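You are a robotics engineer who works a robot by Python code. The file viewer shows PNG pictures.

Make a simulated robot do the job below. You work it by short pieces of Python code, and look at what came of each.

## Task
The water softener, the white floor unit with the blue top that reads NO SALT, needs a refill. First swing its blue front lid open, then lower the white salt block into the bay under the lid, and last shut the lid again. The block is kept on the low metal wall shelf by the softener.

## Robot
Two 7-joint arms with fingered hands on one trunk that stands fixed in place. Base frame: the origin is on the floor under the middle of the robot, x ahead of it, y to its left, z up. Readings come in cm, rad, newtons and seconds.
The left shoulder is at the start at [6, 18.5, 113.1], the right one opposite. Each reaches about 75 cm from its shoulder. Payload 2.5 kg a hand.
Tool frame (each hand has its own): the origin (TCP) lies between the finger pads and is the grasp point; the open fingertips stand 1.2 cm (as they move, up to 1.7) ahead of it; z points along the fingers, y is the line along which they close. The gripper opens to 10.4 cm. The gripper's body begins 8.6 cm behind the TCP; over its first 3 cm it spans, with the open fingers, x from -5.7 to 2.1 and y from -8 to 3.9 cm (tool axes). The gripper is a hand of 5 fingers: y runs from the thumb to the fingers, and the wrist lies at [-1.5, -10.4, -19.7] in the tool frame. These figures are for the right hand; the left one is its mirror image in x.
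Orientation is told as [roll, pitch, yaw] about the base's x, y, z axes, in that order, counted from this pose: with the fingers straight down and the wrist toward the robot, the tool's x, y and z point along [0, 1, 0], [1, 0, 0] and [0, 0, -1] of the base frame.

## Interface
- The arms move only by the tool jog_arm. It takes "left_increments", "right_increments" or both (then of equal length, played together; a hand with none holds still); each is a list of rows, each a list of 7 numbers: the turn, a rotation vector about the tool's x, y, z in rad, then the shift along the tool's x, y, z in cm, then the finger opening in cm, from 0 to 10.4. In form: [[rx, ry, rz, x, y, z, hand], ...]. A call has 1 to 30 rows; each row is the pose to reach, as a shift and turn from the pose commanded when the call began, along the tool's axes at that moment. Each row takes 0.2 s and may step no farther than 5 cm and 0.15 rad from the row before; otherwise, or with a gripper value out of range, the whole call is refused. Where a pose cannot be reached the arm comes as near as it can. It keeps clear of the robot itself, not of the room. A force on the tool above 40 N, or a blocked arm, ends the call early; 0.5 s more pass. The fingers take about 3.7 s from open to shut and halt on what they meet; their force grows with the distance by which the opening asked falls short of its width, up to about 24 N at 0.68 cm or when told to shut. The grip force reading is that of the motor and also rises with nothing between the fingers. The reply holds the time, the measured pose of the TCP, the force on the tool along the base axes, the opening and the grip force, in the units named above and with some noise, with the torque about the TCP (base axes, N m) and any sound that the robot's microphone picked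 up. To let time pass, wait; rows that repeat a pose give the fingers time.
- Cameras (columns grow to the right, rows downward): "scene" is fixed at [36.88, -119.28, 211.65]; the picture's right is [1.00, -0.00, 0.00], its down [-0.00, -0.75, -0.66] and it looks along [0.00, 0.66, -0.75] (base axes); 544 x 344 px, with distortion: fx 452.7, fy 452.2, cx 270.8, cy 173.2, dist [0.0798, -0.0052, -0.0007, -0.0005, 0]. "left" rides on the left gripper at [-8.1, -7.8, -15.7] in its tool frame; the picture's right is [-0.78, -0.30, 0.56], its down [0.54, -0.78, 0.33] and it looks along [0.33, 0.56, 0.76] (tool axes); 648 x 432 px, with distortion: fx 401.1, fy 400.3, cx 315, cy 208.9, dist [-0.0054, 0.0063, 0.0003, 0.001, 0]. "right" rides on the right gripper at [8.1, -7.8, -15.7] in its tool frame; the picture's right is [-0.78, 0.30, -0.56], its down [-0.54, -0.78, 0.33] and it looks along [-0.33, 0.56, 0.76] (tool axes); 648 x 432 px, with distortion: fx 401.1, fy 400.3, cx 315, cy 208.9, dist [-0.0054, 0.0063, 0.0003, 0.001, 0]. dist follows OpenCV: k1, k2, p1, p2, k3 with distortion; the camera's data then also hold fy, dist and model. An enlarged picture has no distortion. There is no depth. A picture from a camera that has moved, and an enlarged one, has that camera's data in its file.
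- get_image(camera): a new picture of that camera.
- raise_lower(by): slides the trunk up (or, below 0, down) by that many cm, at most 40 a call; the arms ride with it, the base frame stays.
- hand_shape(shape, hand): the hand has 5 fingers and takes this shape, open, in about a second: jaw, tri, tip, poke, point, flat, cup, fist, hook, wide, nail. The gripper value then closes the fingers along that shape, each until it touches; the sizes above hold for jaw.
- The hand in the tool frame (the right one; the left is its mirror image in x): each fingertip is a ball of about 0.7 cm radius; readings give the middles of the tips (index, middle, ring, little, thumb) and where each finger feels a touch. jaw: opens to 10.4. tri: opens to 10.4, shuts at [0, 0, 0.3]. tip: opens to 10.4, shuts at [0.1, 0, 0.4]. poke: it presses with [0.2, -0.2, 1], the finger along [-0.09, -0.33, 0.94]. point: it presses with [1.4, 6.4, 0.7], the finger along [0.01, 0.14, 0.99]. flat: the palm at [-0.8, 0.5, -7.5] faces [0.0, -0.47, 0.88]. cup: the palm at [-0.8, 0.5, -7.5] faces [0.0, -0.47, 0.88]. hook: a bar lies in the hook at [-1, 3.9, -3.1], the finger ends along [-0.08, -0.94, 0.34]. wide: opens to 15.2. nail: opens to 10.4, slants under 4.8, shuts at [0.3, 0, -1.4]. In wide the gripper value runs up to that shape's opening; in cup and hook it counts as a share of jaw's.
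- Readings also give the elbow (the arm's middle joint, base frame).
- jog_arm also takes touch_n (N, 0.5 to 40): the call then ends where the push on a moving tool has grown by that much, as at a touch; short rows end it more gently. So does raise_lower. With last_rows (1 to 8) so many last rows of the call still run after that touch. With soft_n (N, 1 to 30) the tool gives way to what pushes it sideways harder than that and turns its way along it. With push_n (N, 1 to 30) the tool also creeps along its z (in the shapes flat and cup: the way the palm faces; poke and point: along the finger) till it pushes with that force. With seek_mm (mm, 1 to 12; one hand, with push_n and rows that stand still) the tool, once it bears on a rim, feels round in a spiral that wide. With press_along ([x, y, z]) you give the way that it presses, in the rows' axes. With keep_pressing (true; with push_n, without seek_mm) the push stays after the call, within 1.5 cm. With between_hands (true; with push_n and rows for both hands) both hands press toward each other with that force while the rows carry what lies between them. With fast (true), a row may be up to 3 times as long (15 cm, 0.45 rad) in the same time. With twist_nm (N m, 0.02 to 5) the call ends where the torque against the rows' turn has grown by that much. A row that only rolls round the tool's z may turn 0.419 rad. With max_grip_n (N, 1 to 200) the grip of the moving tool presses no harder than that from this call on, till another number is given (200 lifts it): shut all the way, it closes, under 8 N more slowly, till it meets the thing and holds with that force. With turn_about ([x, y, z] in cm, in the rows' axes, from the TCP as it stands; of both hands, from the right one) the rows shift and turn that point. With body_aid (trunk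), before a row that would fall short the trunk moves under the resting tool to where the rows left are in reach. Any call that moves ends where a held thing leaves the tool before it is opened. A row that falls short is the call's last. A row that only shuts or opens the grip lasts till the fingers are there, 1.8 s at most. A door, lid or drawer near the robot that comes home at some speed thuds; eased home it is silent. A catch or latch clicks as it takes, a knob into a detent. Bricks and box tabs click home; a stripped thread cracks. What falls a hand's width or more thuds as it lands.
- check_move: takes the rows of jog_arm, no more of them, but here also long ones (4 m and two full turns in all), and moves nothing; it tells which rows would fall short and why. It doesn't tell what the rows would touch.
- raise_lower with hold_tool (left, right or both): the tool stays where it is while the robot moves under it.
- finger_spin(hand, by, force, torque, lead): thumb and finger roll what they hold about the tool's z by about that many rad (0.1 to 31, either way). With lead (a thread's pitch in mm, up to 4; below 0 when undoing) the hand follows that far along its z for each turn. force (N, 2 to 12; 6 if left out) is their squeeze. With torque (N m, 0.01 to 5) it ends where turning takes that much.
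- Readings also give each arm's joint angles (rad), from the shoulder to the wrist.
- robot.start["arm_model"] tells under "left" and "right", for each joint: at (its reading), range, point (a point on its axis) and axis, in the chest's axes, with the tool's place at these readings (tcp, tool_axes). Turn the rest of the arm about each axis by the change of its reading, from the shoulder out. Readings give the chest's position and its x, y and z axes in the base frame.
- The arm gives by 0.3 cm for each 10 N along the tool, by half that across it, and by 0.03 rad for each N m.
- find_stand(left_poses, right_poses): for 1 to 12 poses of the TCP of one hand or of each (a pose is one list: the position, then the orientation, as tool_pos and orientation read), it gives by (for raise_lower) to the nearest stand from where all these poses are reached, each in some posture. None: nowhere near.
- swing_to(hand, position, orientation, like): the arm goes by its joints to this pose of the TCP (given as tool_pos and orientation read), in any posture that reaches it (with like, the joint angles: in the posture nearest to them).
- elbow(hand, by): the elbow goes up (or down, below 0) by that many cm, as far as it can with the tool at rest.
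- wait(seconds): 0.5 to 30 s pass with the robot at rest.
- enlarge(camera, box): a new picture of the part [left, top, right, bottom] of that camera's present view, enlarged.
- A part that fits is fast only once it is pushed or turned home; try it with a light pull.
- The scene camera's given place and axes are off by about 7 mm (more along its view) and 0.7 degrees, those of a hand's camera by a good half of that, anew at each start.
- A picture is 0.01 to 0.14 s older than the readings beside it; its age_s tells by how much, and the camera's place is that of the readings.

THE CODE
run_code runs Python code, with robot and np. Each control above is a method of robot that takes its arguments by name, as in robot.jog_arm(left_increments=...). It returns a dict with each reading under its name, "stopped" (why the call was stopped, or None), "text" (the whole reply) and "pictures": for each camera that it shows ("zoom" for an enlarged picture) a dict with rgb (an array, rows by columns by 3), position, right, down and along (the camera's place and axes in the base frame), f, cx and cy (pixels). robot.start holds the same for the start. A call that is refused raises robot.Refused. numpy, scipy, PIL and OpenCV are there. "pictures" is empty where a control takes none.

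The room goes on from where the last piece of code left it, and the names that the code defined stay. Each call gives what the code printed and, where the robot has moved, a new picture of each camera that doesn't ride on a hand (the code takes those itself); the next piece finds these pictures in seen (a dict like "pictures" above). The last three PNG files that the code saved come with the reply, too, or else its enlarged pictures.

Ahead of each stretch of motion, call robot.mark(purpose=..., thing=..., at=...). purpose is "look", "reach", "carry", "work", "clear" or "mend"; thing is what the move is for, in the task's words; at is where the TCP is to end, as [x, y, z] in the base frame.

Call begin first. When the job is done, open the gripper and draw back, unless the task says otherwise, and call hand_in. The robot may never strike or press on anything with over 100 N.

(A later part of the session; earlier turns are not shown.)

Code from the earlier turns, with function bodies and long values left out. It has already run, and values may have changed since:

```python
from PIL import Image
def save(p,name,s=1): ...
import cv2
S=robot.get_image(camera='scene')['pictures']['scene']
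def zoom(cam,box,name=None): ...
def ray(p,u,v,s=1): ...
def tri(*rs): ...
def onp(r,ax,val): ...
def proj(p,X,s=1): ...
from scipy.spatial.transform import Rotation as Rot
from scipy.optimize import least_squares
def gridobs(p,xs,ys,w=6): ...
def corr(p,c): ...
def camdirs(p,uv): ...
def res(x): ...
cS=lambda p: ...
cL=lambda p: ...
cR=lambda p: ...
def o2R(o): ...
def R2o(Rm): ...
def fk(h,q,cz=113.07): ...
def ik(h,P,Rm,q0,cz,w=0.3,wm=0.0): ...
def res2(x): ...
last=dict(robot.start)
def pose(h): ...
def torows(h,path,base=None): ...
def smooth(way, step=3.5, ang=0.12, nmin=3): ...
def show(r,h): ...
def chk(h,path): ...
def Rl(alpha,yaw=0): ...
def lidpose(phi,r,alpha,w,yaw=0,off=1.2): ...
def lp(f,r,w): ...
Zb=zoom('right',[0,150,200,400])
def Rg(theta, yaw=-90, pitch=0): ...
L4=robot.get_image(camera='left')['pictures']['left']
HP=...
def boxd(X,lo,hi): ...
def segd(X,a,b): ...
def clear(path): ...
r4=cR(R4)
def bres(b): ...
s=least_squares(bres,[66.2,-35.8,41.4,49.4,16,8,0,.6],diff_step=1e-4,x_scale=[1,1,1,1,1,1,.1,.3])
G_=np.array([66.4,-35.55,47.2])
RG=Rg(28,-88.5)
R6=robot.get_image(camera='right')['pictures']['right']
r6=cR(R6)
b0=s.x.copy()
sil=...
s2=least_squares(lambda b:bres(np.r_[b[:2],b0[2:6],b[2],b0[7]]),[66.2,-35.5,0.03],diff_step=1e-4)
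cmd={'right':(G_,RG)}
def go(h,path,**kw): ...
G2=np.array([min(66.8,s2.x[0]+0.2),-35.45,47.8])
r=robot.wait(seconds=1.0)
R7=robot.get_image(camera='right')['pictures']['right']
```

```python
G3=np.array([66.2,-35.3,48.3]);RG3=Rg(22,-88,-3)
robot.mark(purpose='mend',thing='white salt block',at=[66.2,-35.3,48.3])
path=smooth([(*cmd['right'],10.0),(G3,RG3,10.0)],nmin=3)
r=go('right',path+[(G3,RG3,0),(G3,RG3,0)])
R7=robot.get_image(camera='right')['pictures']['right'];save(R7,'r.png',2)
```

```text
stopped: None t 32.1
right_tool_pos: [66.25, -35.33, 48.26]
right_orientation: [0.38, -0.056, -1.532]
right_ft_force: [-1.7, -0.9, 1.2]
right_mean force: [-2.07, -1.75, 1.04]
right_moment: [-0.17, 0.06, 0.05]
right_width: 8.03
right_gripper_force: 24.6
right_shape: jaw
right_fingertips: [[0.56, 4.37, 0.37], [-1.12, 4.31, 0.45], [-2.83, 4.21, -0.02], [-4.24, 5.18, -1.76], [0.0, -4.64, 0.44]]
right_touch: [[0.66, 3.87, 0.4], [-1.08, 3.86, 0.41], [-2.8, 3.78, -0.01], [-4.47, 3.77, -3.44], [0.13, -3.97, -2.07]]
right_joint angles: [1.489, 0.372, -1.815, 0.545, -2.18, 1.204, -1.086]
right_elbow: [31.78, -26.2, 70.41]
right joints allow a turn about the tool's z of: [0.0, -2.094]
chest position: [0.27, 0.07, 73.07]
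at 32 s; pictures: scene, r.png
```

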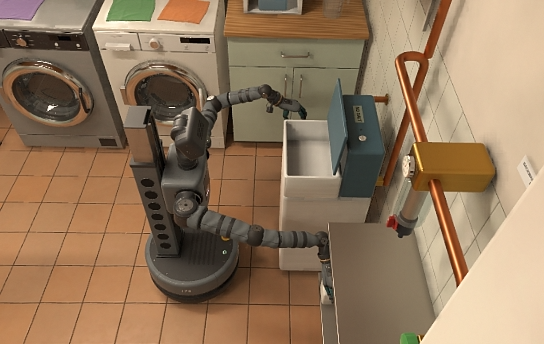

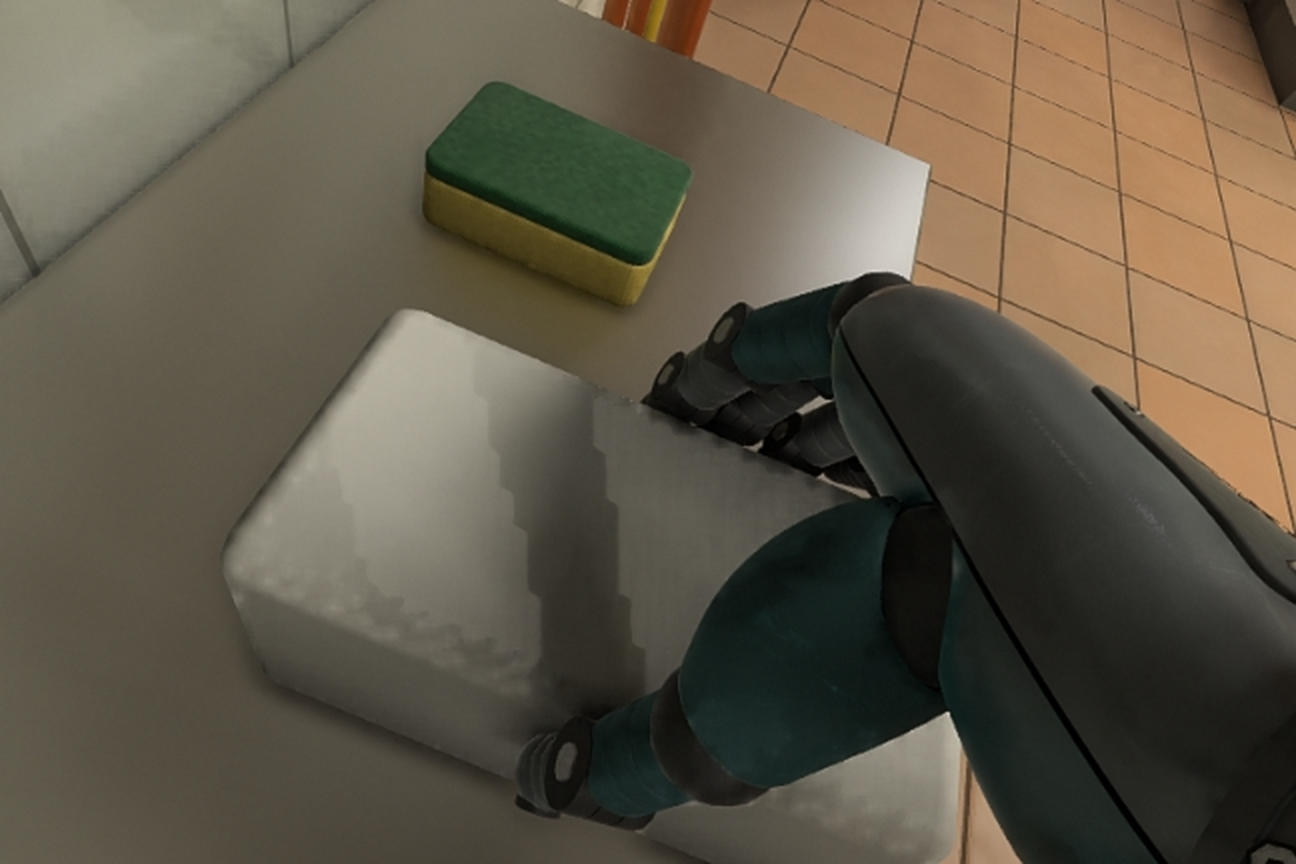

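```python
robot.mark(purpose='carry',thing='white salt block',at=[54,13,69])
r=go('right',[(G3+d,RG3,0) for d in np.array([[0,0,.3],[-.1,0,.8],[-.5,0,1.4],[-1.2,0,1.9],[-1.8,0,2.2]])])
R8=robot.get_image(camera='right')['pictures']['right'];save(R8,'r.png',2)
Za=zoom('scene',[285,240,365,320]);save(Za,'za.png',2)
```

```text
stopped: None t 34.2
right_tool_pos: [64.37, -35.26, 50.46]
right_orientation: [0.38, -0.051, -1.533]
right_ft_force: [0.6, -1.1, -20.1]
right_moment: [-0.07, -0.02, 0.01]
right_width: 7.94
right_gripper_force: 24.2
right_shape: jaw
right_fingertips: [[0.37, 4.13, 0.37], [-1.17, 4.19, 0.42], [-2.78, 4.08, 0.13], [-4.4, 4.39, -1.41], [0.07, -4.76, 0.43]]
right_touch: [[0.52, 3.81, 0.4], [-1.13, 3.65, 0.39], [-2.83, 3.6, -0.05], [-4.56, 3.52, -3.24], [0.13, -4.12, -1.99]]
right_joint angles: [1.573, 0.522, -1.827, 0.859, -2.203, 1.326, -0.983]
right_elbow: [30.49, -30.17, 72.64]
right joints allow a turn about the tool's z of: [0.175, -1.571]
chest position: [0.45, -0.01, 73.11]
at 34 s; pictures: scene, r.png, za.png
```

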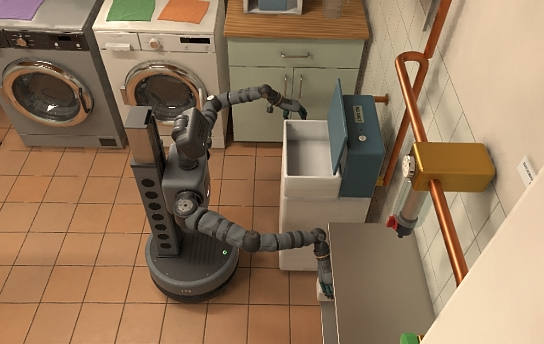

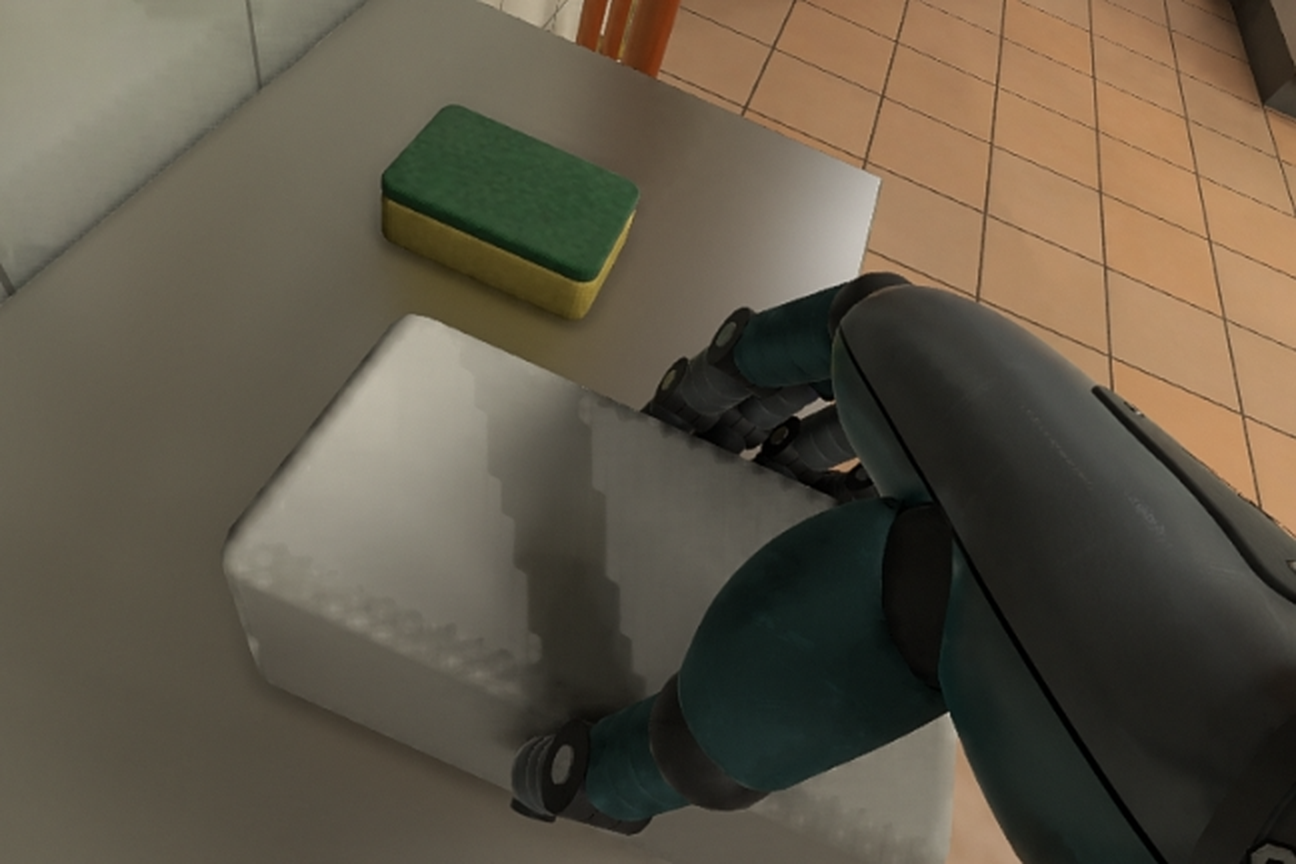

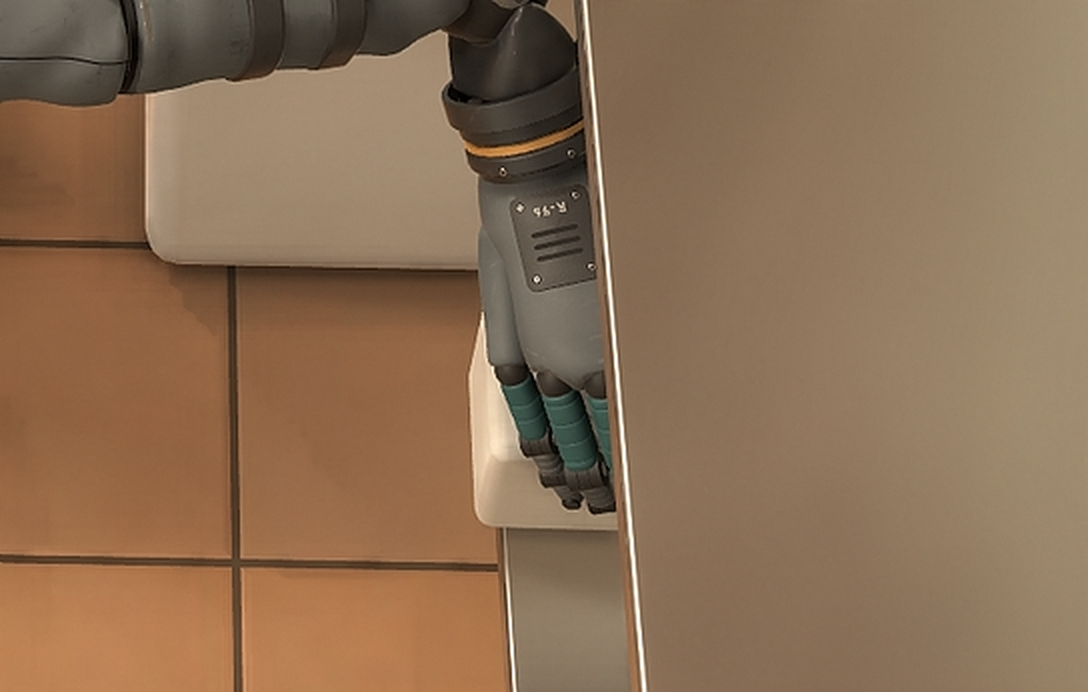

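```python
Bc=np.array([[a,b,c] for a in (-8.1,0,8.1) for b in (-4.1,4.1) for c in (-4.2,4)])@Rot.from_euler('z',2,degrees=True).as_matrix().T+[66.1,-35.2,46]
Bt=(Bc-G3)@RG3
def clear2(path,dz=0):
    out=[]
    for P,Rm,w in path:
        P=P+[0,0,dz];B=Bt@Rm.T+P;cam=(P+Rm@[8.7,-8.5,-17])[None];wr=(P+Rm@[-1.5,-10.4,-19.7])[None];X=np.r_[B,HP[:16]@Rm.T+P]
        up=([58,-100,76],[88,-25.3,77.5]);so=([42.8,-2,0],[82,31.7,75.2])
        out.append([boxd(B,[58,-100,40],[88,-25.3,42]),boxd(X,*up),boxd(cam,*up)-2.5,boxd(wr,*up)-4,segd(cam,[87.8,-29.3,55.2],[61.5,-29.3,76])-3,boxd(X,*so),boxd(cam,*so)-2.5,boxd(X,[61.7,-2,76],[64.7,31.7,97.6])])
    return dict(zip('low up camup wristup brace soft camsoft lid'.split(),np.array(out).min(0).round(1).tolist()))
path=smooth([(*cmd['right'],0),([57,-30.5,50.9],Rg(22,-84,-3),0),([49.5,-19,56],Rg(22,-62,-3),0)],step=1.9,ang=0.06)
c=clear2(path);print(len(path),c);chk('right',path)
print([clear2(path[-1:],dz) for dz in (10,20,30)])
if min(c.values())>1.0:
    r=go('right',path)
    R9=robot.get_image(camera='right')['pictures']['right'];save(R9,'r.png',2)
```

```text
15 {'low': 2.0, 'up': 9.0, 'camup': 4.4, 'wristup': 5.1, 'brace': 2.0, 'soft': 9.5, 'camsoft': 5.3, 'lid': 21.8}
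every row is in reach
right fingertips at the last pose, as now bent (base frame): [[51.9, -22.6, 55.9], [50.6, -23.3, 55.3], [49.2, -24.0, 54.9], [47.5, -25.1, 55.7], [47.5, -14.8, 55.2]]
[{'low': 18.7, 'up': 7.0, 'camup': 18.0, 'wristup': 21.4, 'brace': 23.0, 'soft': 9.5, 'camsoft': 9.7, 'lid': 14.5}, {'low': 28.3, 'up': 2.9, 'camup': 23.2, 'wristup': 25.3, 'brace': 27.8, 'soft': 9.5, 'camsoft': 18.4, 'lid': 11.9}, {'low': 38.1, 'up': 6.8, 'camup': 30.7, 'wristup': 31.6, 'brace': 34.7, 'soft': 10.5, 'camsoft': 27.9, 'lid': 11.9}]
stopped: None t 38.4
right_tool_pos: [49.49, -19.09, 55.78]
right_orientation: [0.383, -0.055, -1.083]
right_ft_force: [0.9, -0.1, -19.5]
right_moment: [-0.05, -0.01, -0.01]
right_width: 7.93
right_gripper_force: 24.2
right_shape: jaw
right_fingertips: [[0.37, 4.13, 0.37], [-1.19, 4.13, 0.38], [-2.78, 4.08, 0.13], [-4.4, 4.39, -1.41], [0.07, -4.76, 0.43]]
right_touch: [[0.5, 3.82, 0.36], [-0.97, 3.66, 0.4], [-2.81, 3.56, -0.07], [-4.54, 3.62, -3.21], [0.13, -4.12, -2.02]]
right_joint angles: [1.782, 0.792, -1.815, 2.058, -2.231, 1.682, -0.679]
right_elbow: [26.17, -36.25, 76.75]
right joints allow a turn about the tool's z of: [4.363, -1.571]
chest position: [0.46, -0.05, 73.11]
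at 38 s; pictures: scene, r.png
```

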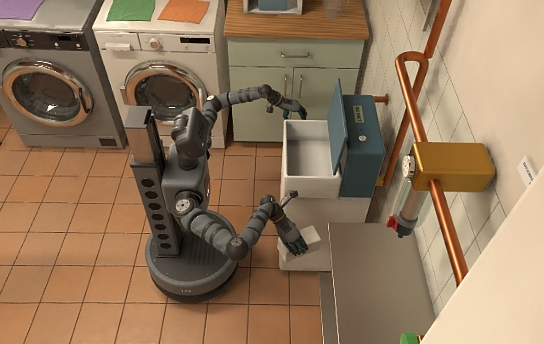

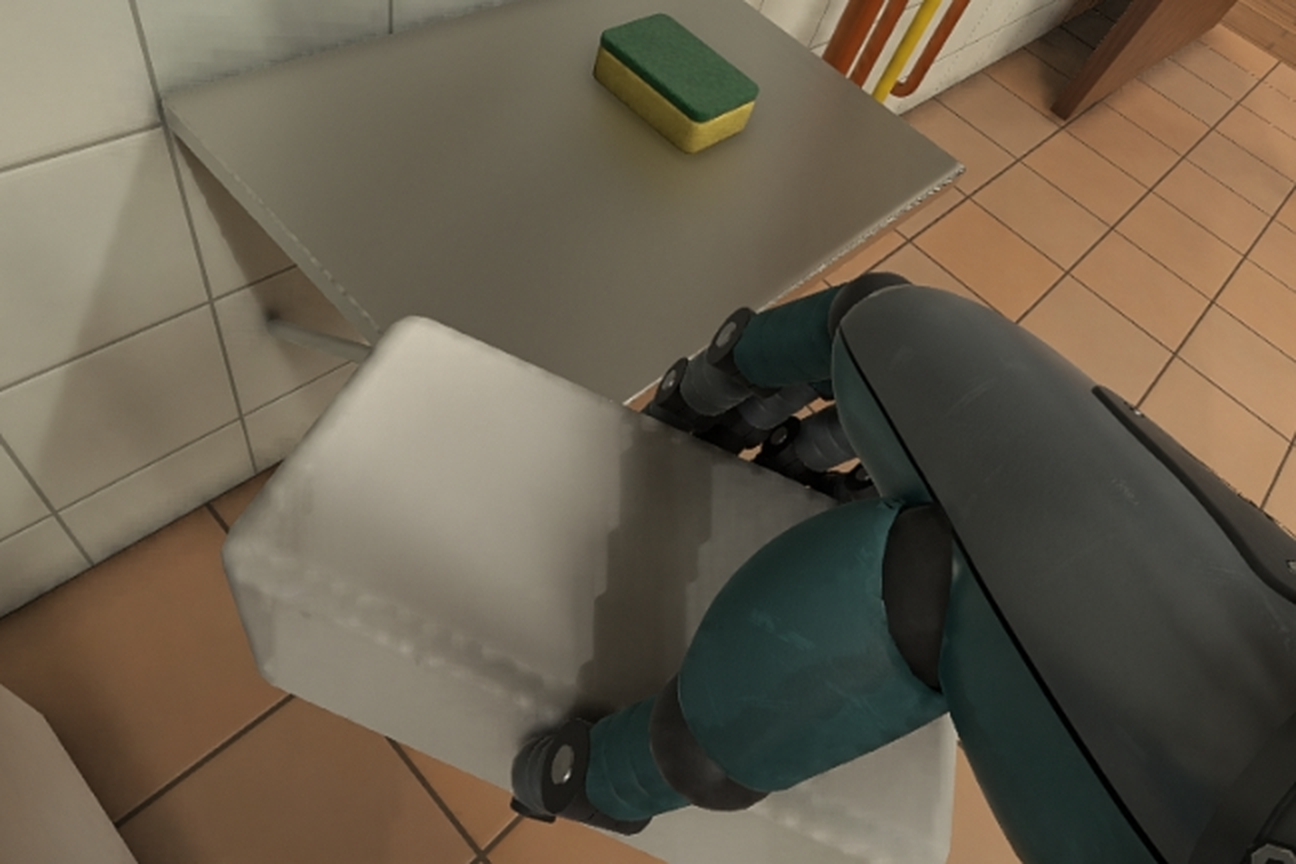

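```python
print('bay floor',onp(ray(r4,350,247,2),0,64.3),onp(ray(r4,100,78,2),0,64.3),onp(ray(cL(L4),600,237),0,64.3),onp(ray(cR(Zb),425,333,2),0,64.3))
r=robot.raise_lower(by=30);last.update(r);show(r,'right')
cmd['right']=(cmd['right'][0]+[0,0,30],cmd['right'][1])
RB=Rg(22,-2,-3)
if not r['stopped'] and r['right_ft_force'][2]<-17:
    path=smooth([(*cmd['right'],0),([51.5,-2,87],Rg(22,-28,-3),0),([53.1,11,85.5],Rg(22,-6,-3),0),([53.3,14,80],RB,0)],step=2.2,ang=0.07)
    for P,Rm,w in path:
        B=Bt@Rm.T+P;print(P,B.min(0),B.max(0))
    print(clear2(path));t=robot.check_move(right_increments=torows('right',path,cmd['right']))['text'];print(t)
    if t.startswith('every'): r=go('right',path)
R10=robot.get_image(camera='right')['pictures']['right'];save(R10,'r.png',1)
L5=robot.get_image(camera='left')['pictures']['left'];save(L5,'l.png',1)
Za=zoom('scene',[265,70,395,190]);save(Za,'za.png',2)
```

```text
bay floor [64.3  -0.17 63.09] [64.3  10.91 62.98] [64.3  25.87 63.88] [64.3  -0.38 62.22]
stopped: None t 42.6
right_tool_pos: [49.49, -19.07, 85.72]
right_orientation: [0.38, -0.054, -1.085]
right_ft_force: [-0.9, 0.2, -20.1]
right_moment: [-0.08, 0.0, -0.01]
right_width: 7.93
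right_gripper_force: 24.4
right_shape: jaw
right_fingertips: [[0.37, 4.13, 0.37], [-1.19, 4.13, 0.38], [-2.78, 4.08, 0.13], [-4.4, 4.39, -1.41], [0.07, -4.76, 0.43]]
right_touch: [[0.52, 3.78, 0.38], [-1.11, 3.7, 0.39], [-2.82, 3.64, -0.01], [-4.56, 3.55, -3.21], [0.06, -4.03, -1.98]]
right_joint angles: [1.777, 0.798, -1.817, 2.068, -2.236, 1.684, -0.674]
right_elbow: [26.16, -36.34, 106.49]
chest position: [0.59, 0.02, 103.14]
[ 49.57 -18.39  86.1 ] [ 40.37 -25.88  79.6 ] [ 58.51 -10.8   87.8 ]
[ 49.71 -17.15  86.29] [ 40.53 -24.87  79.79] [58.62 -9.36 87.99]
[ 49.93 -15.28  86.51] [ 40.82 -23.31  80.01] [58.76 -7.19 88.21]
[ 50.15 -13.39  86.69] [ 41.15 -21.69  80.19] [58.86 -5.05 88.39]
[ 50.37 -11.47  86.81] [ 41.53 -20.01  80.31] [58.93 -2.92 88.51]
[50.6  -9.54 86.9 ] [ 41.95 -18.27  80.4 ] [58.97 -0.8  88.6 ]
[50.83 -7.58 86.96] [ 42.42 -16.47  80.46] [58.96  1.29 88.66]
[51.07 -5.61 86.99] [ 42.92 -14.62  80.49] [58.93  3.36 88.69]
[51.3  -3.62 87.  ] [ 43.47 -12.71  80.5 ] [58.86  5.4  88.7 ]
[51.55 -1.61 87.  ] [ 44.05 -10.73  80.5 ] [58.77  7.43 88.7 ]
[51.82  0.57 86.94] [44.67 -8.55 80.44] [58.71  9.59 88.64]
[52.13  2.89 86.81] [45.34 -6.19 80.31] [58.65 11.85 88.51]
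[52.43  5.22 86.6 ] [46.05 -3.78 80.1 ] [58.56 14.09 88.3 ]
[52.71  7.43 86.31] [46.75 -1.46 79.81] [58.43 16.18 88.01]
[52.94  9.38 85.95] [47.42  0.63 79.45] [58.23 17.98 87.65]
[53.1  10.95 85.52] [48.04  2.37 79.02] [57.93 19.36 87.22]
[53.19 12.18 84.43] [48.33  3.68 77.93] [57.83 20.5  86.13]
[53.27 13.21 82.4 ] [48.59  4.79 75.9 ] [57.72 21.44 84.1 ]
[53.29 13.76 80.8 ] [48.74  5.4  74.3 ] [57.63 21.94 82.5 ]
[53.3 14.  80. ] [48.81  5.67 73.5 ] [57.57 22.15 81.7 ]
{'low': 38.3, 'up': 7.6, 'camup': 31.1, 'wristup': 31.9, 'brace': 35.1, 'soft': 0.0, 'camsoft': 20.9, 'lid': 0.9}
every row is in reach
right fingertips at the last pose, as now bent (base frame): [[57.5, 14.3, 79.9], [57.3, 12.8, 79.3], [57.3, 11.2, 79.0], [57.5, 9.2, 79.8], [48.5, 14.3, 79.3]]
stopped: None t 47.2
right_tool_pos: [53.46, 13.94, 79.82]
right_orientation: [0.382, -0.054, -0.033]
right_ft_force: [-0.7, 0.5, -20.8]
right_moment: [-0.01, -0.04, 0.04]
right_width: 7.93
right_gripper_force: 24.1
right_shape: jaw
right_fingertips: [[0.37, 4.13, 0.37], [-1.19, 4.13, 0.38], [-2.78, 4.08, 0.13], [-4.4, 4.39, -1.41], [0.07, -4.76, 0.43]]
right_touch: [[0.54, 3.7, 0.45], [-1.12, 3.73, 0.41], [-2.83, 3.66, 0.05], [-4.56, 3.64, -3.27], [0.06, -4.16, -2.04]]
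right_joint angles: [1.576, 0.065, -1.801, 1.389, -2.29, 0.953, -1.335]
right_elbow: [33.08, -18.28, 102.82]
right joints allow a turn about the tool's z of: [0.873, -0.698]
chest position: [0.69, 0.29, 103.07]
at 47 s; pictures: scene, r.png, l.png, za.png
```

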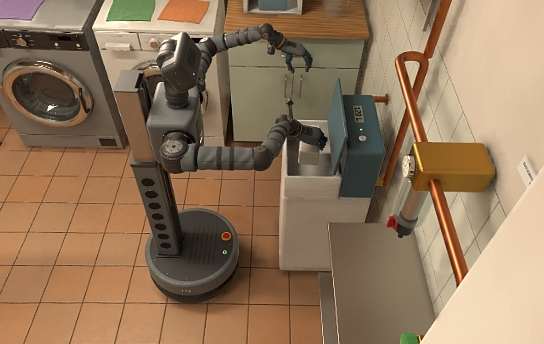

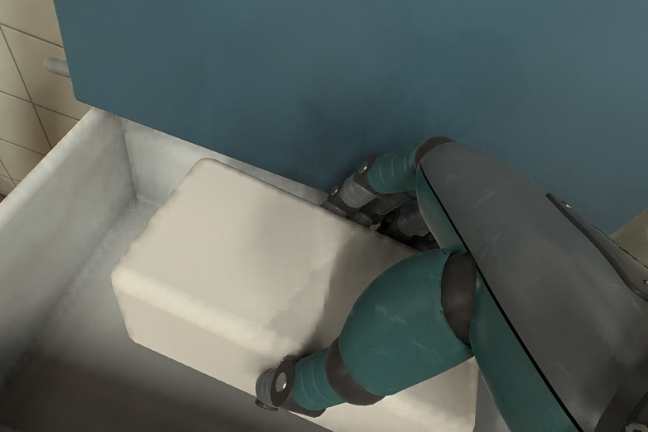

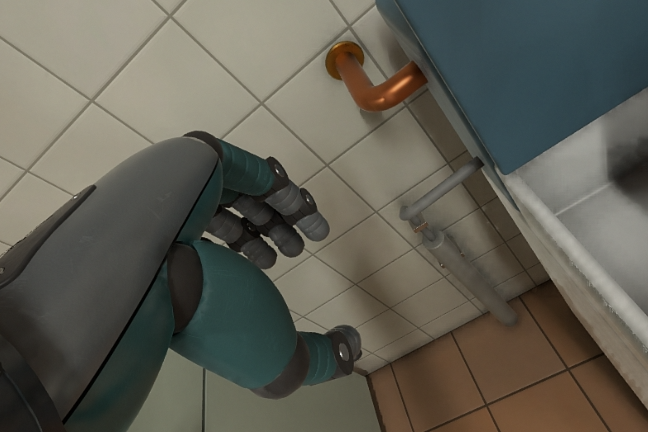

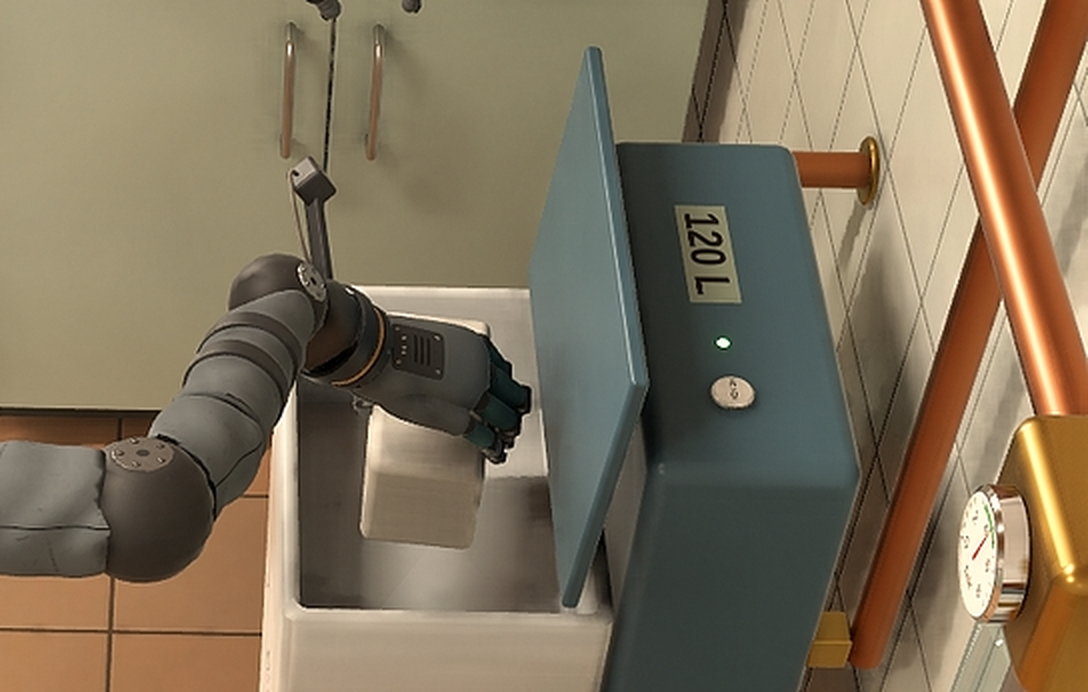

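```python
print('floor corner',tri(ray(cR(R10),137,200),ray(cL(L5),545,222)), onp(ray(cR(R10),137,200),0,64.3),onp(ray(cR(R10),137,200),1,30.5))
path=smooth([(*cmd['right'],0),([53.3,14.3,71.3],RB,0)],step=2)
r=go('right',path)
if not r['stopped'] and r['right_ft_force'][2]<-16:
    r=go('right',[([53.3,14.3,z],RB,0) for z in np.arange(70.9,68.2,-0.3)],touch_n=14)
R11=robot.get_image(camera='right')['pictures']['right'];save(R11,'r.png',1)
Za=zoom('scene',[265,70,395,190]);save(Za,'za.png',2)
```

```text
floor corner (array([64.09, 30.4 , 63.09]), [0.11, 0.11]) [64.3  30.62 62.49] [64.14 30.5  62.78]
stopped: None t 49.6
right_tool_pos: [53.09, 14.25, 71.28]
right_orientation: [0.384, -0.053, -0.029]
right_ft_force: [0.2, 0.3, -19.3]
right_moment: [-0.04, -0.07, -0.01]
right_width: 7.93
right_gripper_force: 23.5
right_shape: jaw
right_fingertips: [[0.37, 4.13, 0.37], [-1.1, 4.09, 0.34], [-2.78, 4.08, 0.13], [-4.4, 4.39, -1.41], [0.07, -4.76, 0.43]]
right_touch: [[0.56, 3.77, 0.44], [-1.05, 3.69, 0.45], [-2.78, 3.65, -0.01], [-4.6, 3.61, -3.22], [0.1, -4.11, -2.02]]
right_joint angles: [1.389, 0.005, -1.887, 1.255, -2.482, 0.841, -1.246]
right_elbow: [32.54, -16.73, 97.44]
right joints allow a turn about the tool's z of: [0.873, -1.396]
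chest position: [0.7, 0.3, 103.07]
stopped: stopped in row 9 (right hand): the force on the tool changed by as much as was asked; the commanded pose now lies on the row's line, as far along as the tool got t 51.8
right_tool_pos: [53.32, 14.14, 69.65]
right_orientation: [0.376, -0.064, -0.028]
right_ft_force: [0.7, -0.4, -14.5]
right_moment: [-0.05, -0.29, 0.01]
right_width: 7.91
right_gripper_force: 25.1
right_shape: jaw
right_fingertips: [[0.52, 4.27, 0.42], [-1.1, 4.09, 0.34], [-2.78, 4.08, 0.13], [-4.34, 4.29, -1.4], [0.07, -4.76, 0.43]]
right_touch: [[0.49, 3.81, 0.37], [-1.09, 3.77, 0.27], [-2.69, 3.64, -0.04], [-4.56, 3.59, -3.16], [0.11, -4.15, -2.04]]
right_joint angles: [1.353, -0.01, -1.902, 1.208, -2.525, 0.817, -1.232]
right_elbow: [32.28, -16.29, 96.77]
right joints allow a turn about the tool's z of: [0.698, -1.396]
chest position: [0.51, 0.31, 103.21]
stopped in row 9 (right hand): the force on the tool changed by as much as was asked; the commanded pose now lies on the row's line, as far along as the tool got
at 52 s; pictures: scene, r.png, za.png
```

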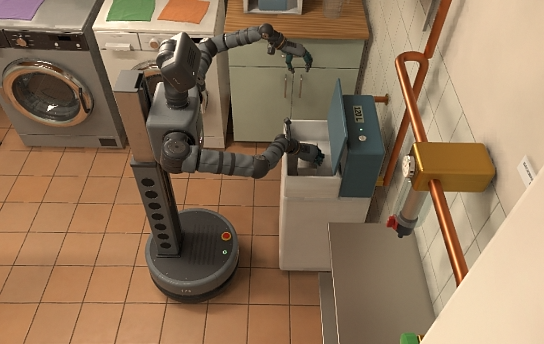

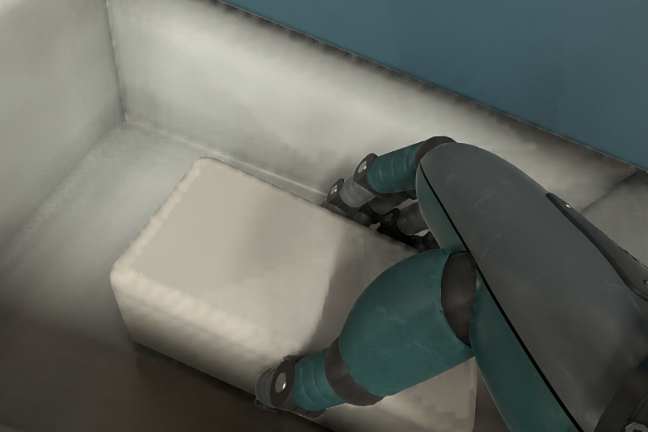

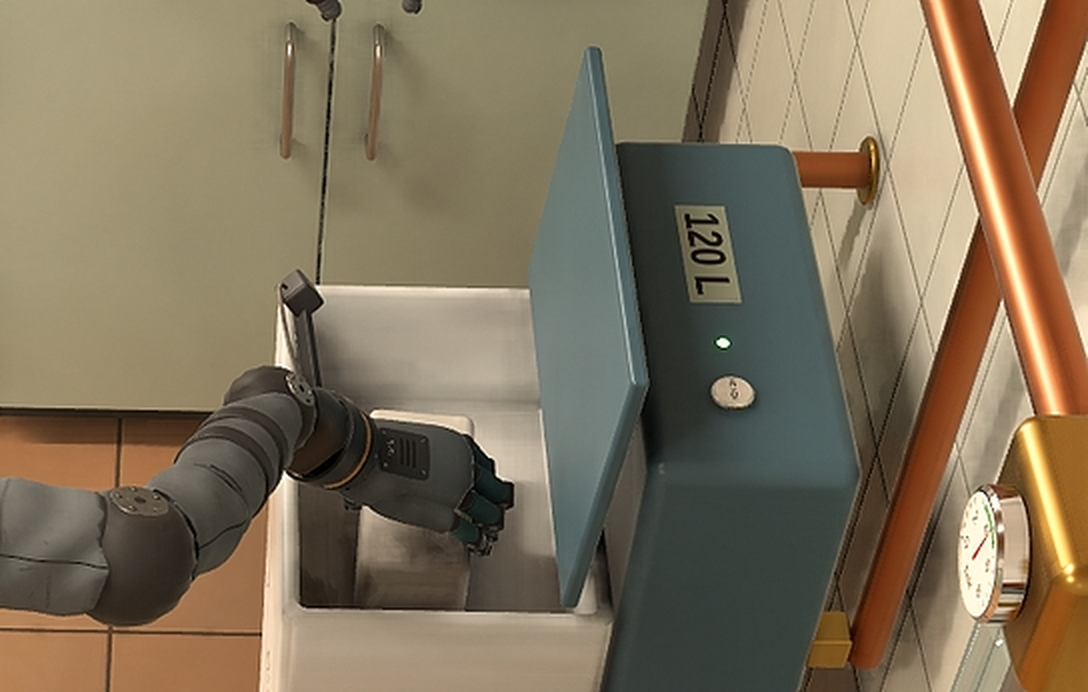

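```python
Pp,Rp=pose('right');Pd=Pp+[0,0,-0.3]
r=go('right',[(Pp+[0,0,-.15],Rp,0),(Pd,Rp,0)])
robot.mark(purpose='clear',thing='white salt block',at=[46,-16,90])
r=go('right',[(Pd,Rp,9.7)])
if r['right_width']>9.2 and abs(r['right_ft_force'][2])<4:
    path=smooth([(Pd,Rp,9.7),(Pd+[-.3,-.3,5],Rp,9.7),([52,10,82],Rp,9.7),([46,-16,90],Rp,9.7)],step=3.2)
    t=robot.check_move(right_increments=torows('right',path,cmd['right']))['text'];print(t)
    if t.startswith('every'): r=go('right',path)
Za=zoom('scene',[265,70,395,190]);save(Za,'za.png',2)
```

```text
stopped: None t 52.4
right_tool_pos: [53.28, 14.12, 69.64]
right_orientation: [0.381, -0.065, -0.029]
right_ft_force: [0.0, -0.4, -10.9]
right_moment: [-0.19, -0.37, -0.02]
right_width: 7.91
right_gripper_force: 23.9
right_shape: jaw
right_fingertips: [[0.52, 4.27, 0.42], [-1.1, 4.09, 0.34], [-2.78, 4.08, 0.13], [-4.34, 4.29, -1.4], [0.07, -4.76, 0.43]]
right_touch: [[0.43, 3.81, 0.41], [-1.08, 3.66, 0.31], [-2.64, 3.59, -0.03], [-4.58, 3.52, -3.34], [0.12, -4.13, -2.01]]
right_joint angles: [1.349, -0.007, -1.901, 1.21, -2.531, 0.813, -1.229]
right_elbow: [32.17, -16.45, 96.69]
right joints allow a turn about the tool's z of: [0.698, -1.396]
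chest position: [0.47, 0.31, 103.23]
stopped: None t 55.5
right_tool_pos: [53.46, 14.16, 69.77]
right_orientation: [0.388, -0.053, -0.039]
right_ft_force: [-0.3, -0.3, 0.4]
right_mean force: [0.13, -0.25, -2.66]
right_moment: [0.0, 0.0, 0.01]
right_width: 9.71
right_gripper_force: 0.1
right_shape: jaw
right_fingertips: [[0.57, 5.55, 0.4], [-1.07, 5.6, 0.45], [-2.72, 5.46, 0.14], [-4.28, 5.25, -1.76], [0.07, -5.71, 0.3]]
right_touch: [-, -, -, [-4.45, 3.68, -3.32], [-0.01, -4.11, -1.94]]
right_joint angles: [1.347, -0.007, -1.897, 1.197, -2.512, 0.805, -1.237]
right_elbow: [32.52, -16.34, 96.55]
right joints allow a turn about the tool's z of: [0.698, -1.396]
chest position: [0.4, 0.29, 103.02]
every row is in reach
right fingertips at the last pose, as now bent (base frame): [[51.5, -15.6, 89.8], [51.6, -17.1, 89.2], [51.4, -18.7, 88.9], [51.1, -20.9, 89.9], [40.3, -15.8, 89.1]]
stopped: None t 59.6
right_tool_pos: [45.96, -16.2, 89.63]
right_orientation: [0.385, -0.054, -0.034]
right_ft_force: [0.4, -0.2, 0.5]
right_moment: [0.0, 0.03, 0.02]
right_width: 9.71
right_gripper_force: 0.1
right_shape: jaw
right_fingertips: [[0.57, 5.55, 0.4], [-1.07, 5.6, 0.45], [-2.72, 5.46, 0.14], [-4.28, 5.48, -1.79], [0.07, -5.71, 0.3]]
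right_joint angles: [1.868, 1.234, -1.761, 2.133, -1.874, 0.915, -1.951]
right_elbow: [16.52, -43.48, 105.84]
right joints allow a turn about the tool's z of: [5.585, -0.524]
chest position: [0.47, 0.08, 103.29]
at 60 s; pictures: scene, za.png
```

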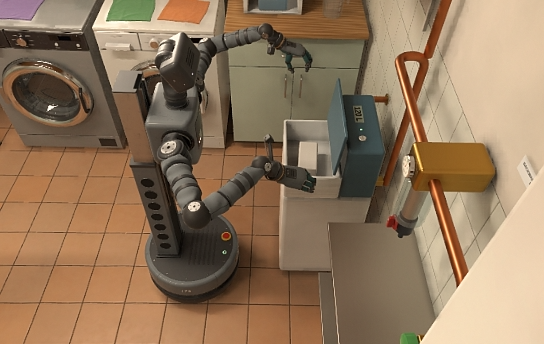

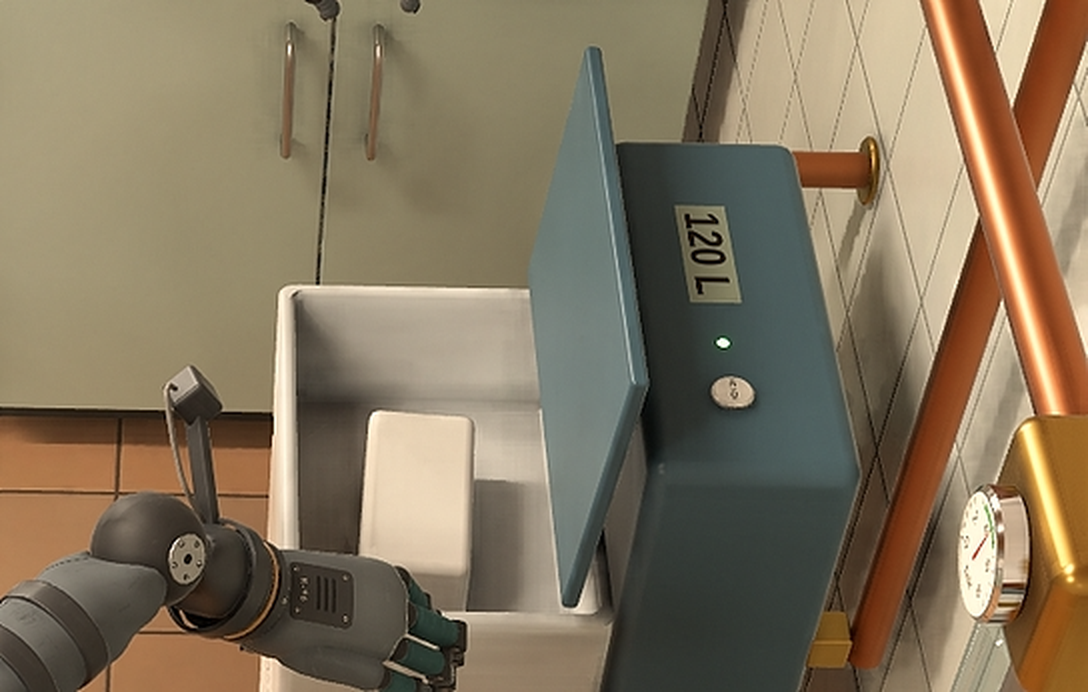

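```python
Pl,Rml=pose('left');top=lp(92.3,19.6,2.6);print(top[0])
path=smooth([(Pl,Rml,4.5),([55,35,99.3],Rml,4),([62.3,23.8,100.6],top[1],3.4),([63.9,22,98.5],top[1],3),top],step=3.2)
arc=[lp(f,rr_,w) for f,rr_,w in [(90,19.6,2.2),(86,19.6,2.2),(81,19.5,2.2),(74,19.4,2.2),(66,19.4,2.2),(57,19.4,2.2),(48,19.4,2.2),(39,19.4,2.2),(30,19.4,2.2),(22,19.4,2.2),(15,19.6,2.6),(10,20.1,2.6),(6.5,20.6,3),(4,20.8,3),(2.3,20.85,3.4),(1,20.85,3.4),(0,20.85,3.4),(-.8,20.85,3.4),(-1.5,20.9,3.4)]]
print(len(path),len(arc))
for P,Rm,w in path:
    X=np.array([[-.6,w/2+.75,.4],[1.1,w/2+.75,.4],[2.7,w/2+.75,0],[4.25,w/2+.9,-1.2],[0,-w/2-.75,.3]])@Rm.T+P
    print(P,round(boxd(X,[63.3,-2,80],[64.7,31.7,97.7])-.7,1))
t=robot.check_move(left_increments=torows('left',path+arc[1:-5]+arc[-1:]))['text'];print(t)
if t.startswith('every'):
    robot.mark(purpose='reach',thing='blue front lid',at=[float(v) for v in top[0]])
    r=go('left',path)
    L6=robot.get_image(camera='left')['pictures']['left'];save(L6,'l.png',1)
    Za=zoom('scene',[285,55,395,160]);save(Za,'za.png',2)
```

```text
[64.16 21.92 96.13]
12 19
[49.48 42.35 93.87] 14.0
[50.52 41.05 95.29] 12.4
[52.09 39.01 97.19] 10.0
[53.68 36.85 98.62] 7.5
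[55.29 34.58 99.39] 5.3
[56.96 32.01 99.85] 3.7
[ 58.66  29.24 100.23] 2.7
[ 60.36  26.54 100.48] 2.3
[ 62.    24.18 100.6 ] 2.4
[63.69 22.17 99.09] 1.1
[64.1  21.94 97.25] 0.5
[64.16 21.92 96.13] 0.4
every row is in reach
left fingertips at the last pose, as now bent (base frame): [[43.6, 20.3, 78.8], [44.5, 21.8, 78.9], [45.0, 23.3, 79.0], [44.9, 25.2, 79.7], [41.7, 22.1, 73.4]]
stopped: None t 63.1
left_tool_pos: [64.19, 21.87, 96.22]
left_orientation: [0.001, -0.247, -0.038]
left_ft_force: [0.4, 0.8, 0.0]
left_moment: [-0.01, 0.0, 0.0]
left_width: 2.69
left_gripper_force: 0.0
left_shape: jaw
left_fingertips: [[-0.57, 1.96, 0.39], [1.09, 2.09, 0.4], [2.66, 2.04, 0.03], [4.19, 2.23, -1.18], [0.11, -2.05, 0.27]]
left_joint angles: [1.325, 0.572, -0.7, 1.293, 0.747, -1.349, 0.358]
left_elbow: [29.17, 32.02, 99.27]
left joints allow a turn about the tool's z of: [0.873, -1.396]
chest position: [0.45, 0.03, 103.24]
at 63 s; pictures: scene, l.png, za.png
```

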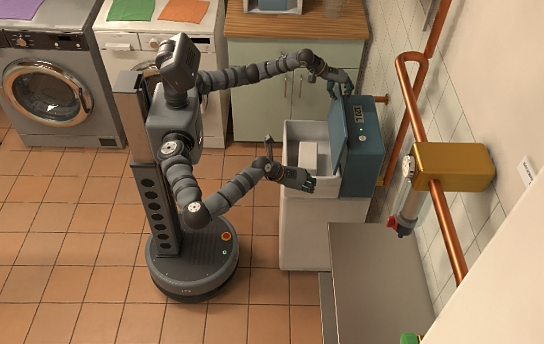

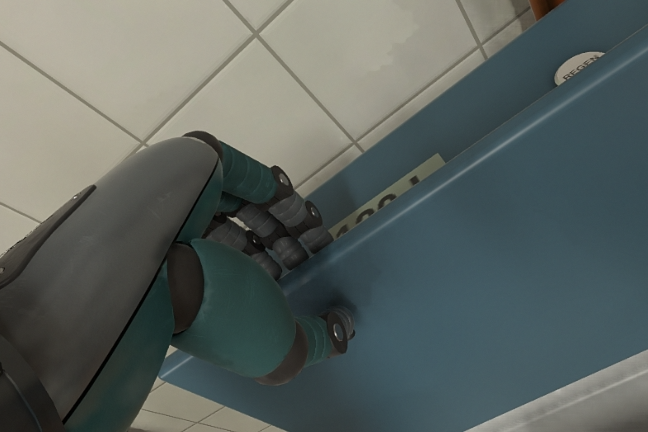

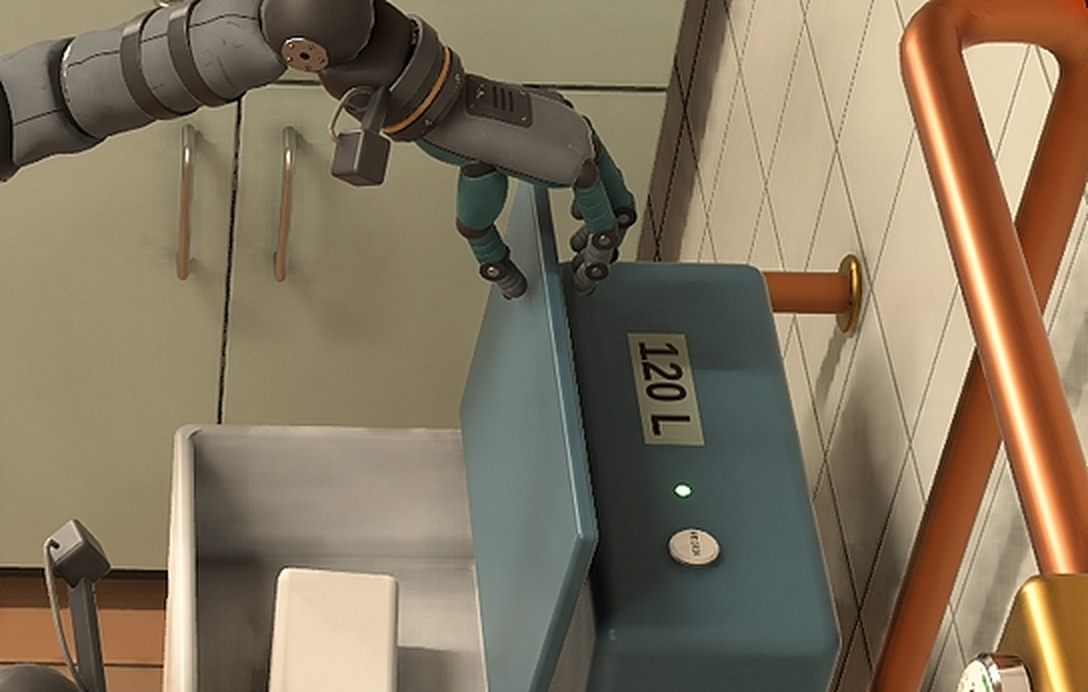

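```python
robot.mark(purpose='work',thing='blue front lid',at=[float(v) for v in arc[-1][0]])
r=go('left',arc)
L7=robot.get_image(camera='left')['pictures']['left'];save(L7,'l.png',2)
Za=zoom('scene',[270,160,360,215]);save(Za,'za.png',2)
```

```text
stopped: None t 67.4
left_tool_pos: [42.58, 21.76, 76.29]
left_orientation: [-0.004, -1.148, -0.529]
left_ft_force: [0.7, 0.9, -0.2]
left_moment: [-0.01, 0.01, 0.0]
left_width: 3.41
left_gripper_force: 0.0
left_shape: jaw
left_fingertips: [[-0.56, 2.37, 0.39], [1.06, 2.4, 0.37], [2.65, 2.4, 0.07], [4.3, 2.69, -1.2], [-0.05, -2.45, 0.24]]
left_joint angles: [-0.396, 0.668, 0.017, 1.738, -0.119, 0.648, 0.754]
left_elbow: [-0.36, 35.39, 82.91]
left joints allow a turn about the tool's z of: [3.84, -1.571]
chest position: [0.36, -0.01, 103.12]
heard: thud
at 67 s; pictures: scene, l.png, za.png
```

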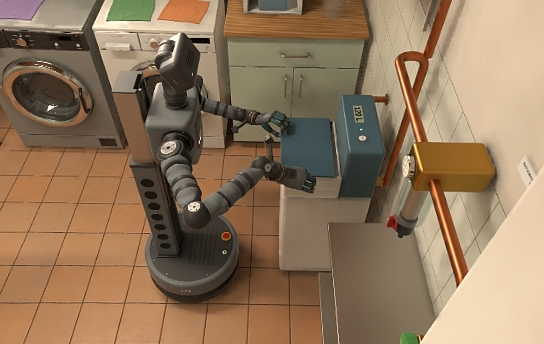

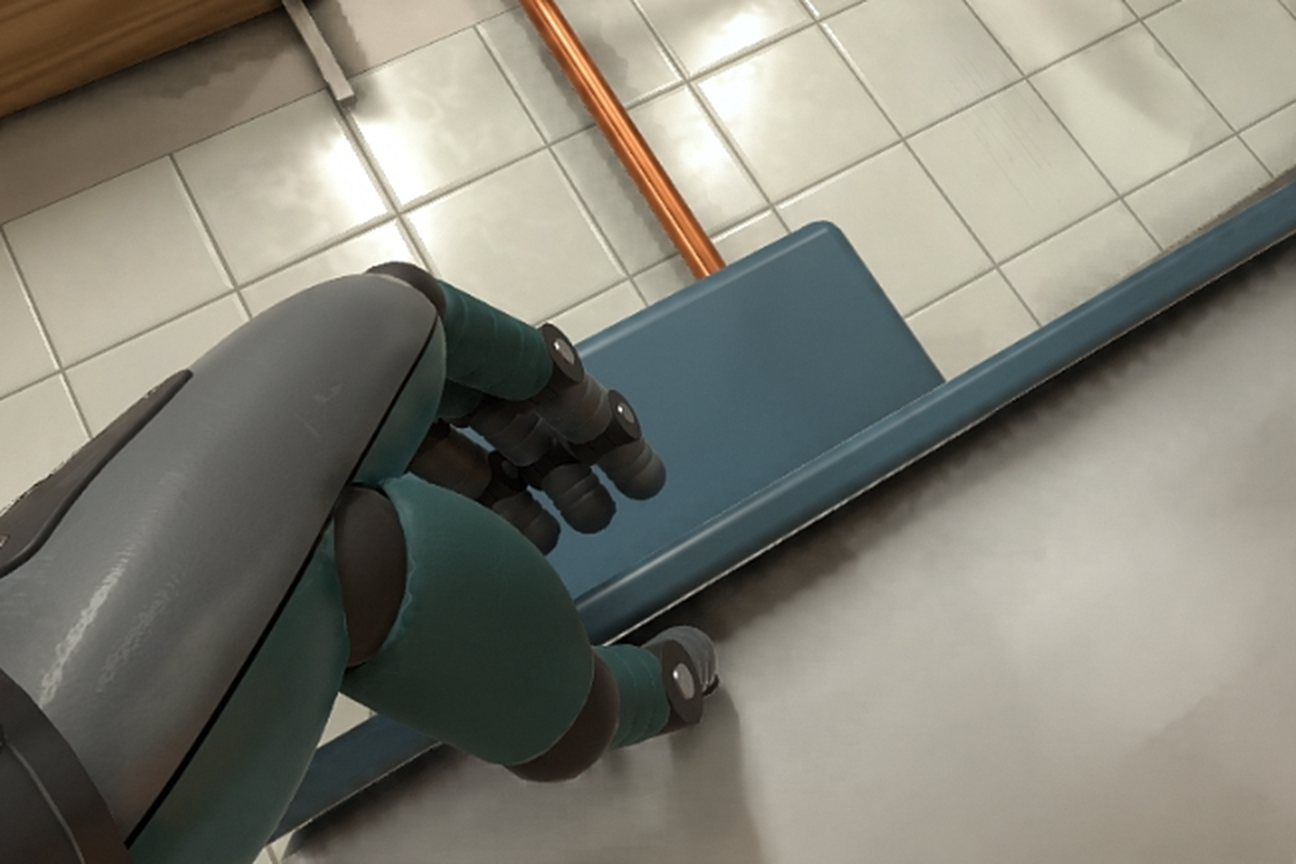

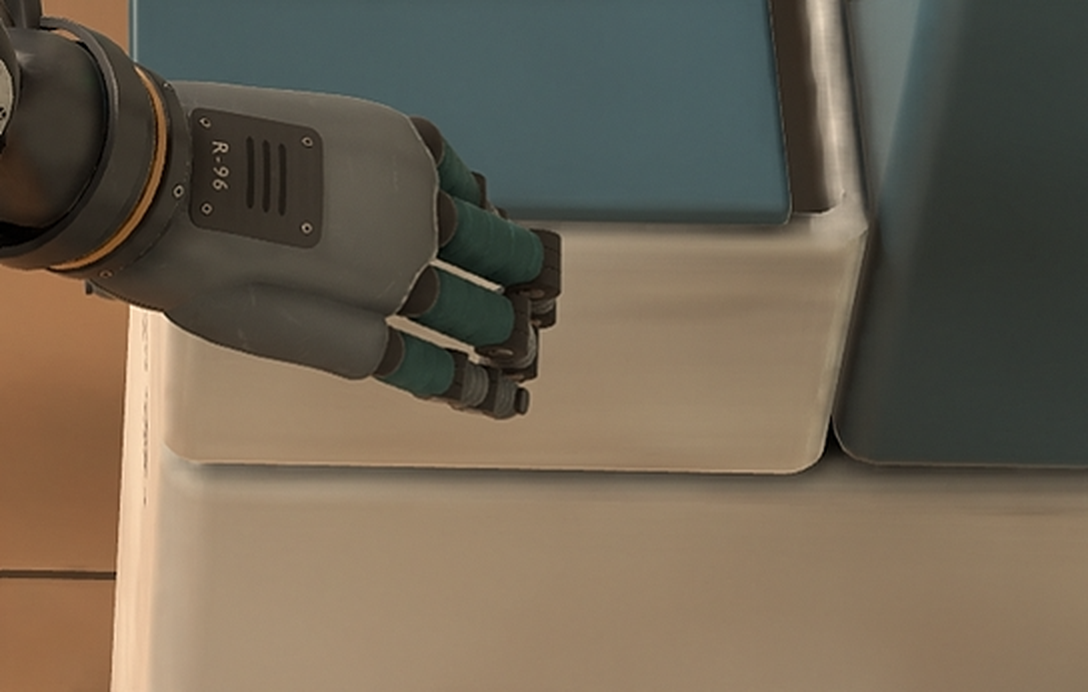

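```python
print('lid underside',onp(ray(cL(L7),608,644,2),0,41.65))
Pl,Rml=cmd['left']
end=np.array([32.5,29,78.5])
path=smooth([(Pl,Rml,3.4),(Pl+[-4,2,0],Rml,6),(end,Rl(32,-30),10.4)],step=1.5)
t=robot.check_move(left_increments=torows('left',path,cmd['left']))['text'];print(len(path),t)
if t.startswith('every'):
    robot.mark(purpose='clear',thing='blue front lid',at=[32.5,29,78.5])
    r=go('left',path)
S2=robot.get_image(camera='scene')['pictures']['scene']
df=np.abs(cv2.GaussianBlur(S2['rgb'],(3,3),0).astype(int)-cv2.GaussianBlur(S['rgb'],(3,3),0).astype(int))
Image.fromarray(np.clip(df*4,0,255).astype('uint8')).resize((1088,688)).save('d.png')
Za=zoom('scene',[230,85,400,210]);save(Za,'za.png',2)
R12=robot.get_image(camera='right')['pictures']['right'];save(R12,'r.png',1)
```

```text
lid underside [41.65 23.09 75.16]
11 every row is in reach
left fingertips at the last pose, as now bent (base frame): [[33.6, 27.7, 80.4], [34.5, 29.2, 80.4], [35.0, 30.7, 80.6], [35.0, 32.5, 81.5], [31.6, 29.5, 76.3]]
stopped: None t 70.1
left_tool_pos: [32.5, 29.12, 78.58]
left_orientation: [0.001, -1.01, -0.525]
left_ft_force: [-0.3, 0.3, 0.8]
left_moment: [-0.01, -0.02, -0.02]
left_width: 9.81
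left_gripper_force: 0.0
left_shape: jaw
left_fingertips: [[-0.58, 5.66, 0.43], [1.06, 5.9, 0.43], [2.69, 5.96, 0.01], [4.29, 5.62, -1.84], [-0.03, -5.92, 0.17]]
left_joint angles: [-1.004, 0.773, 0.489, 1.92, -0.03, 0.777, 0.84]
left_elbow: [-8.68, 38.06, 91.51]
left joints allow a turn about the tool's z of: [3.316, -1.396]
chest position: [0.2, 0.03, 103.14]
at 70 s; pictures: scene, d.png, za.png, r.png
```

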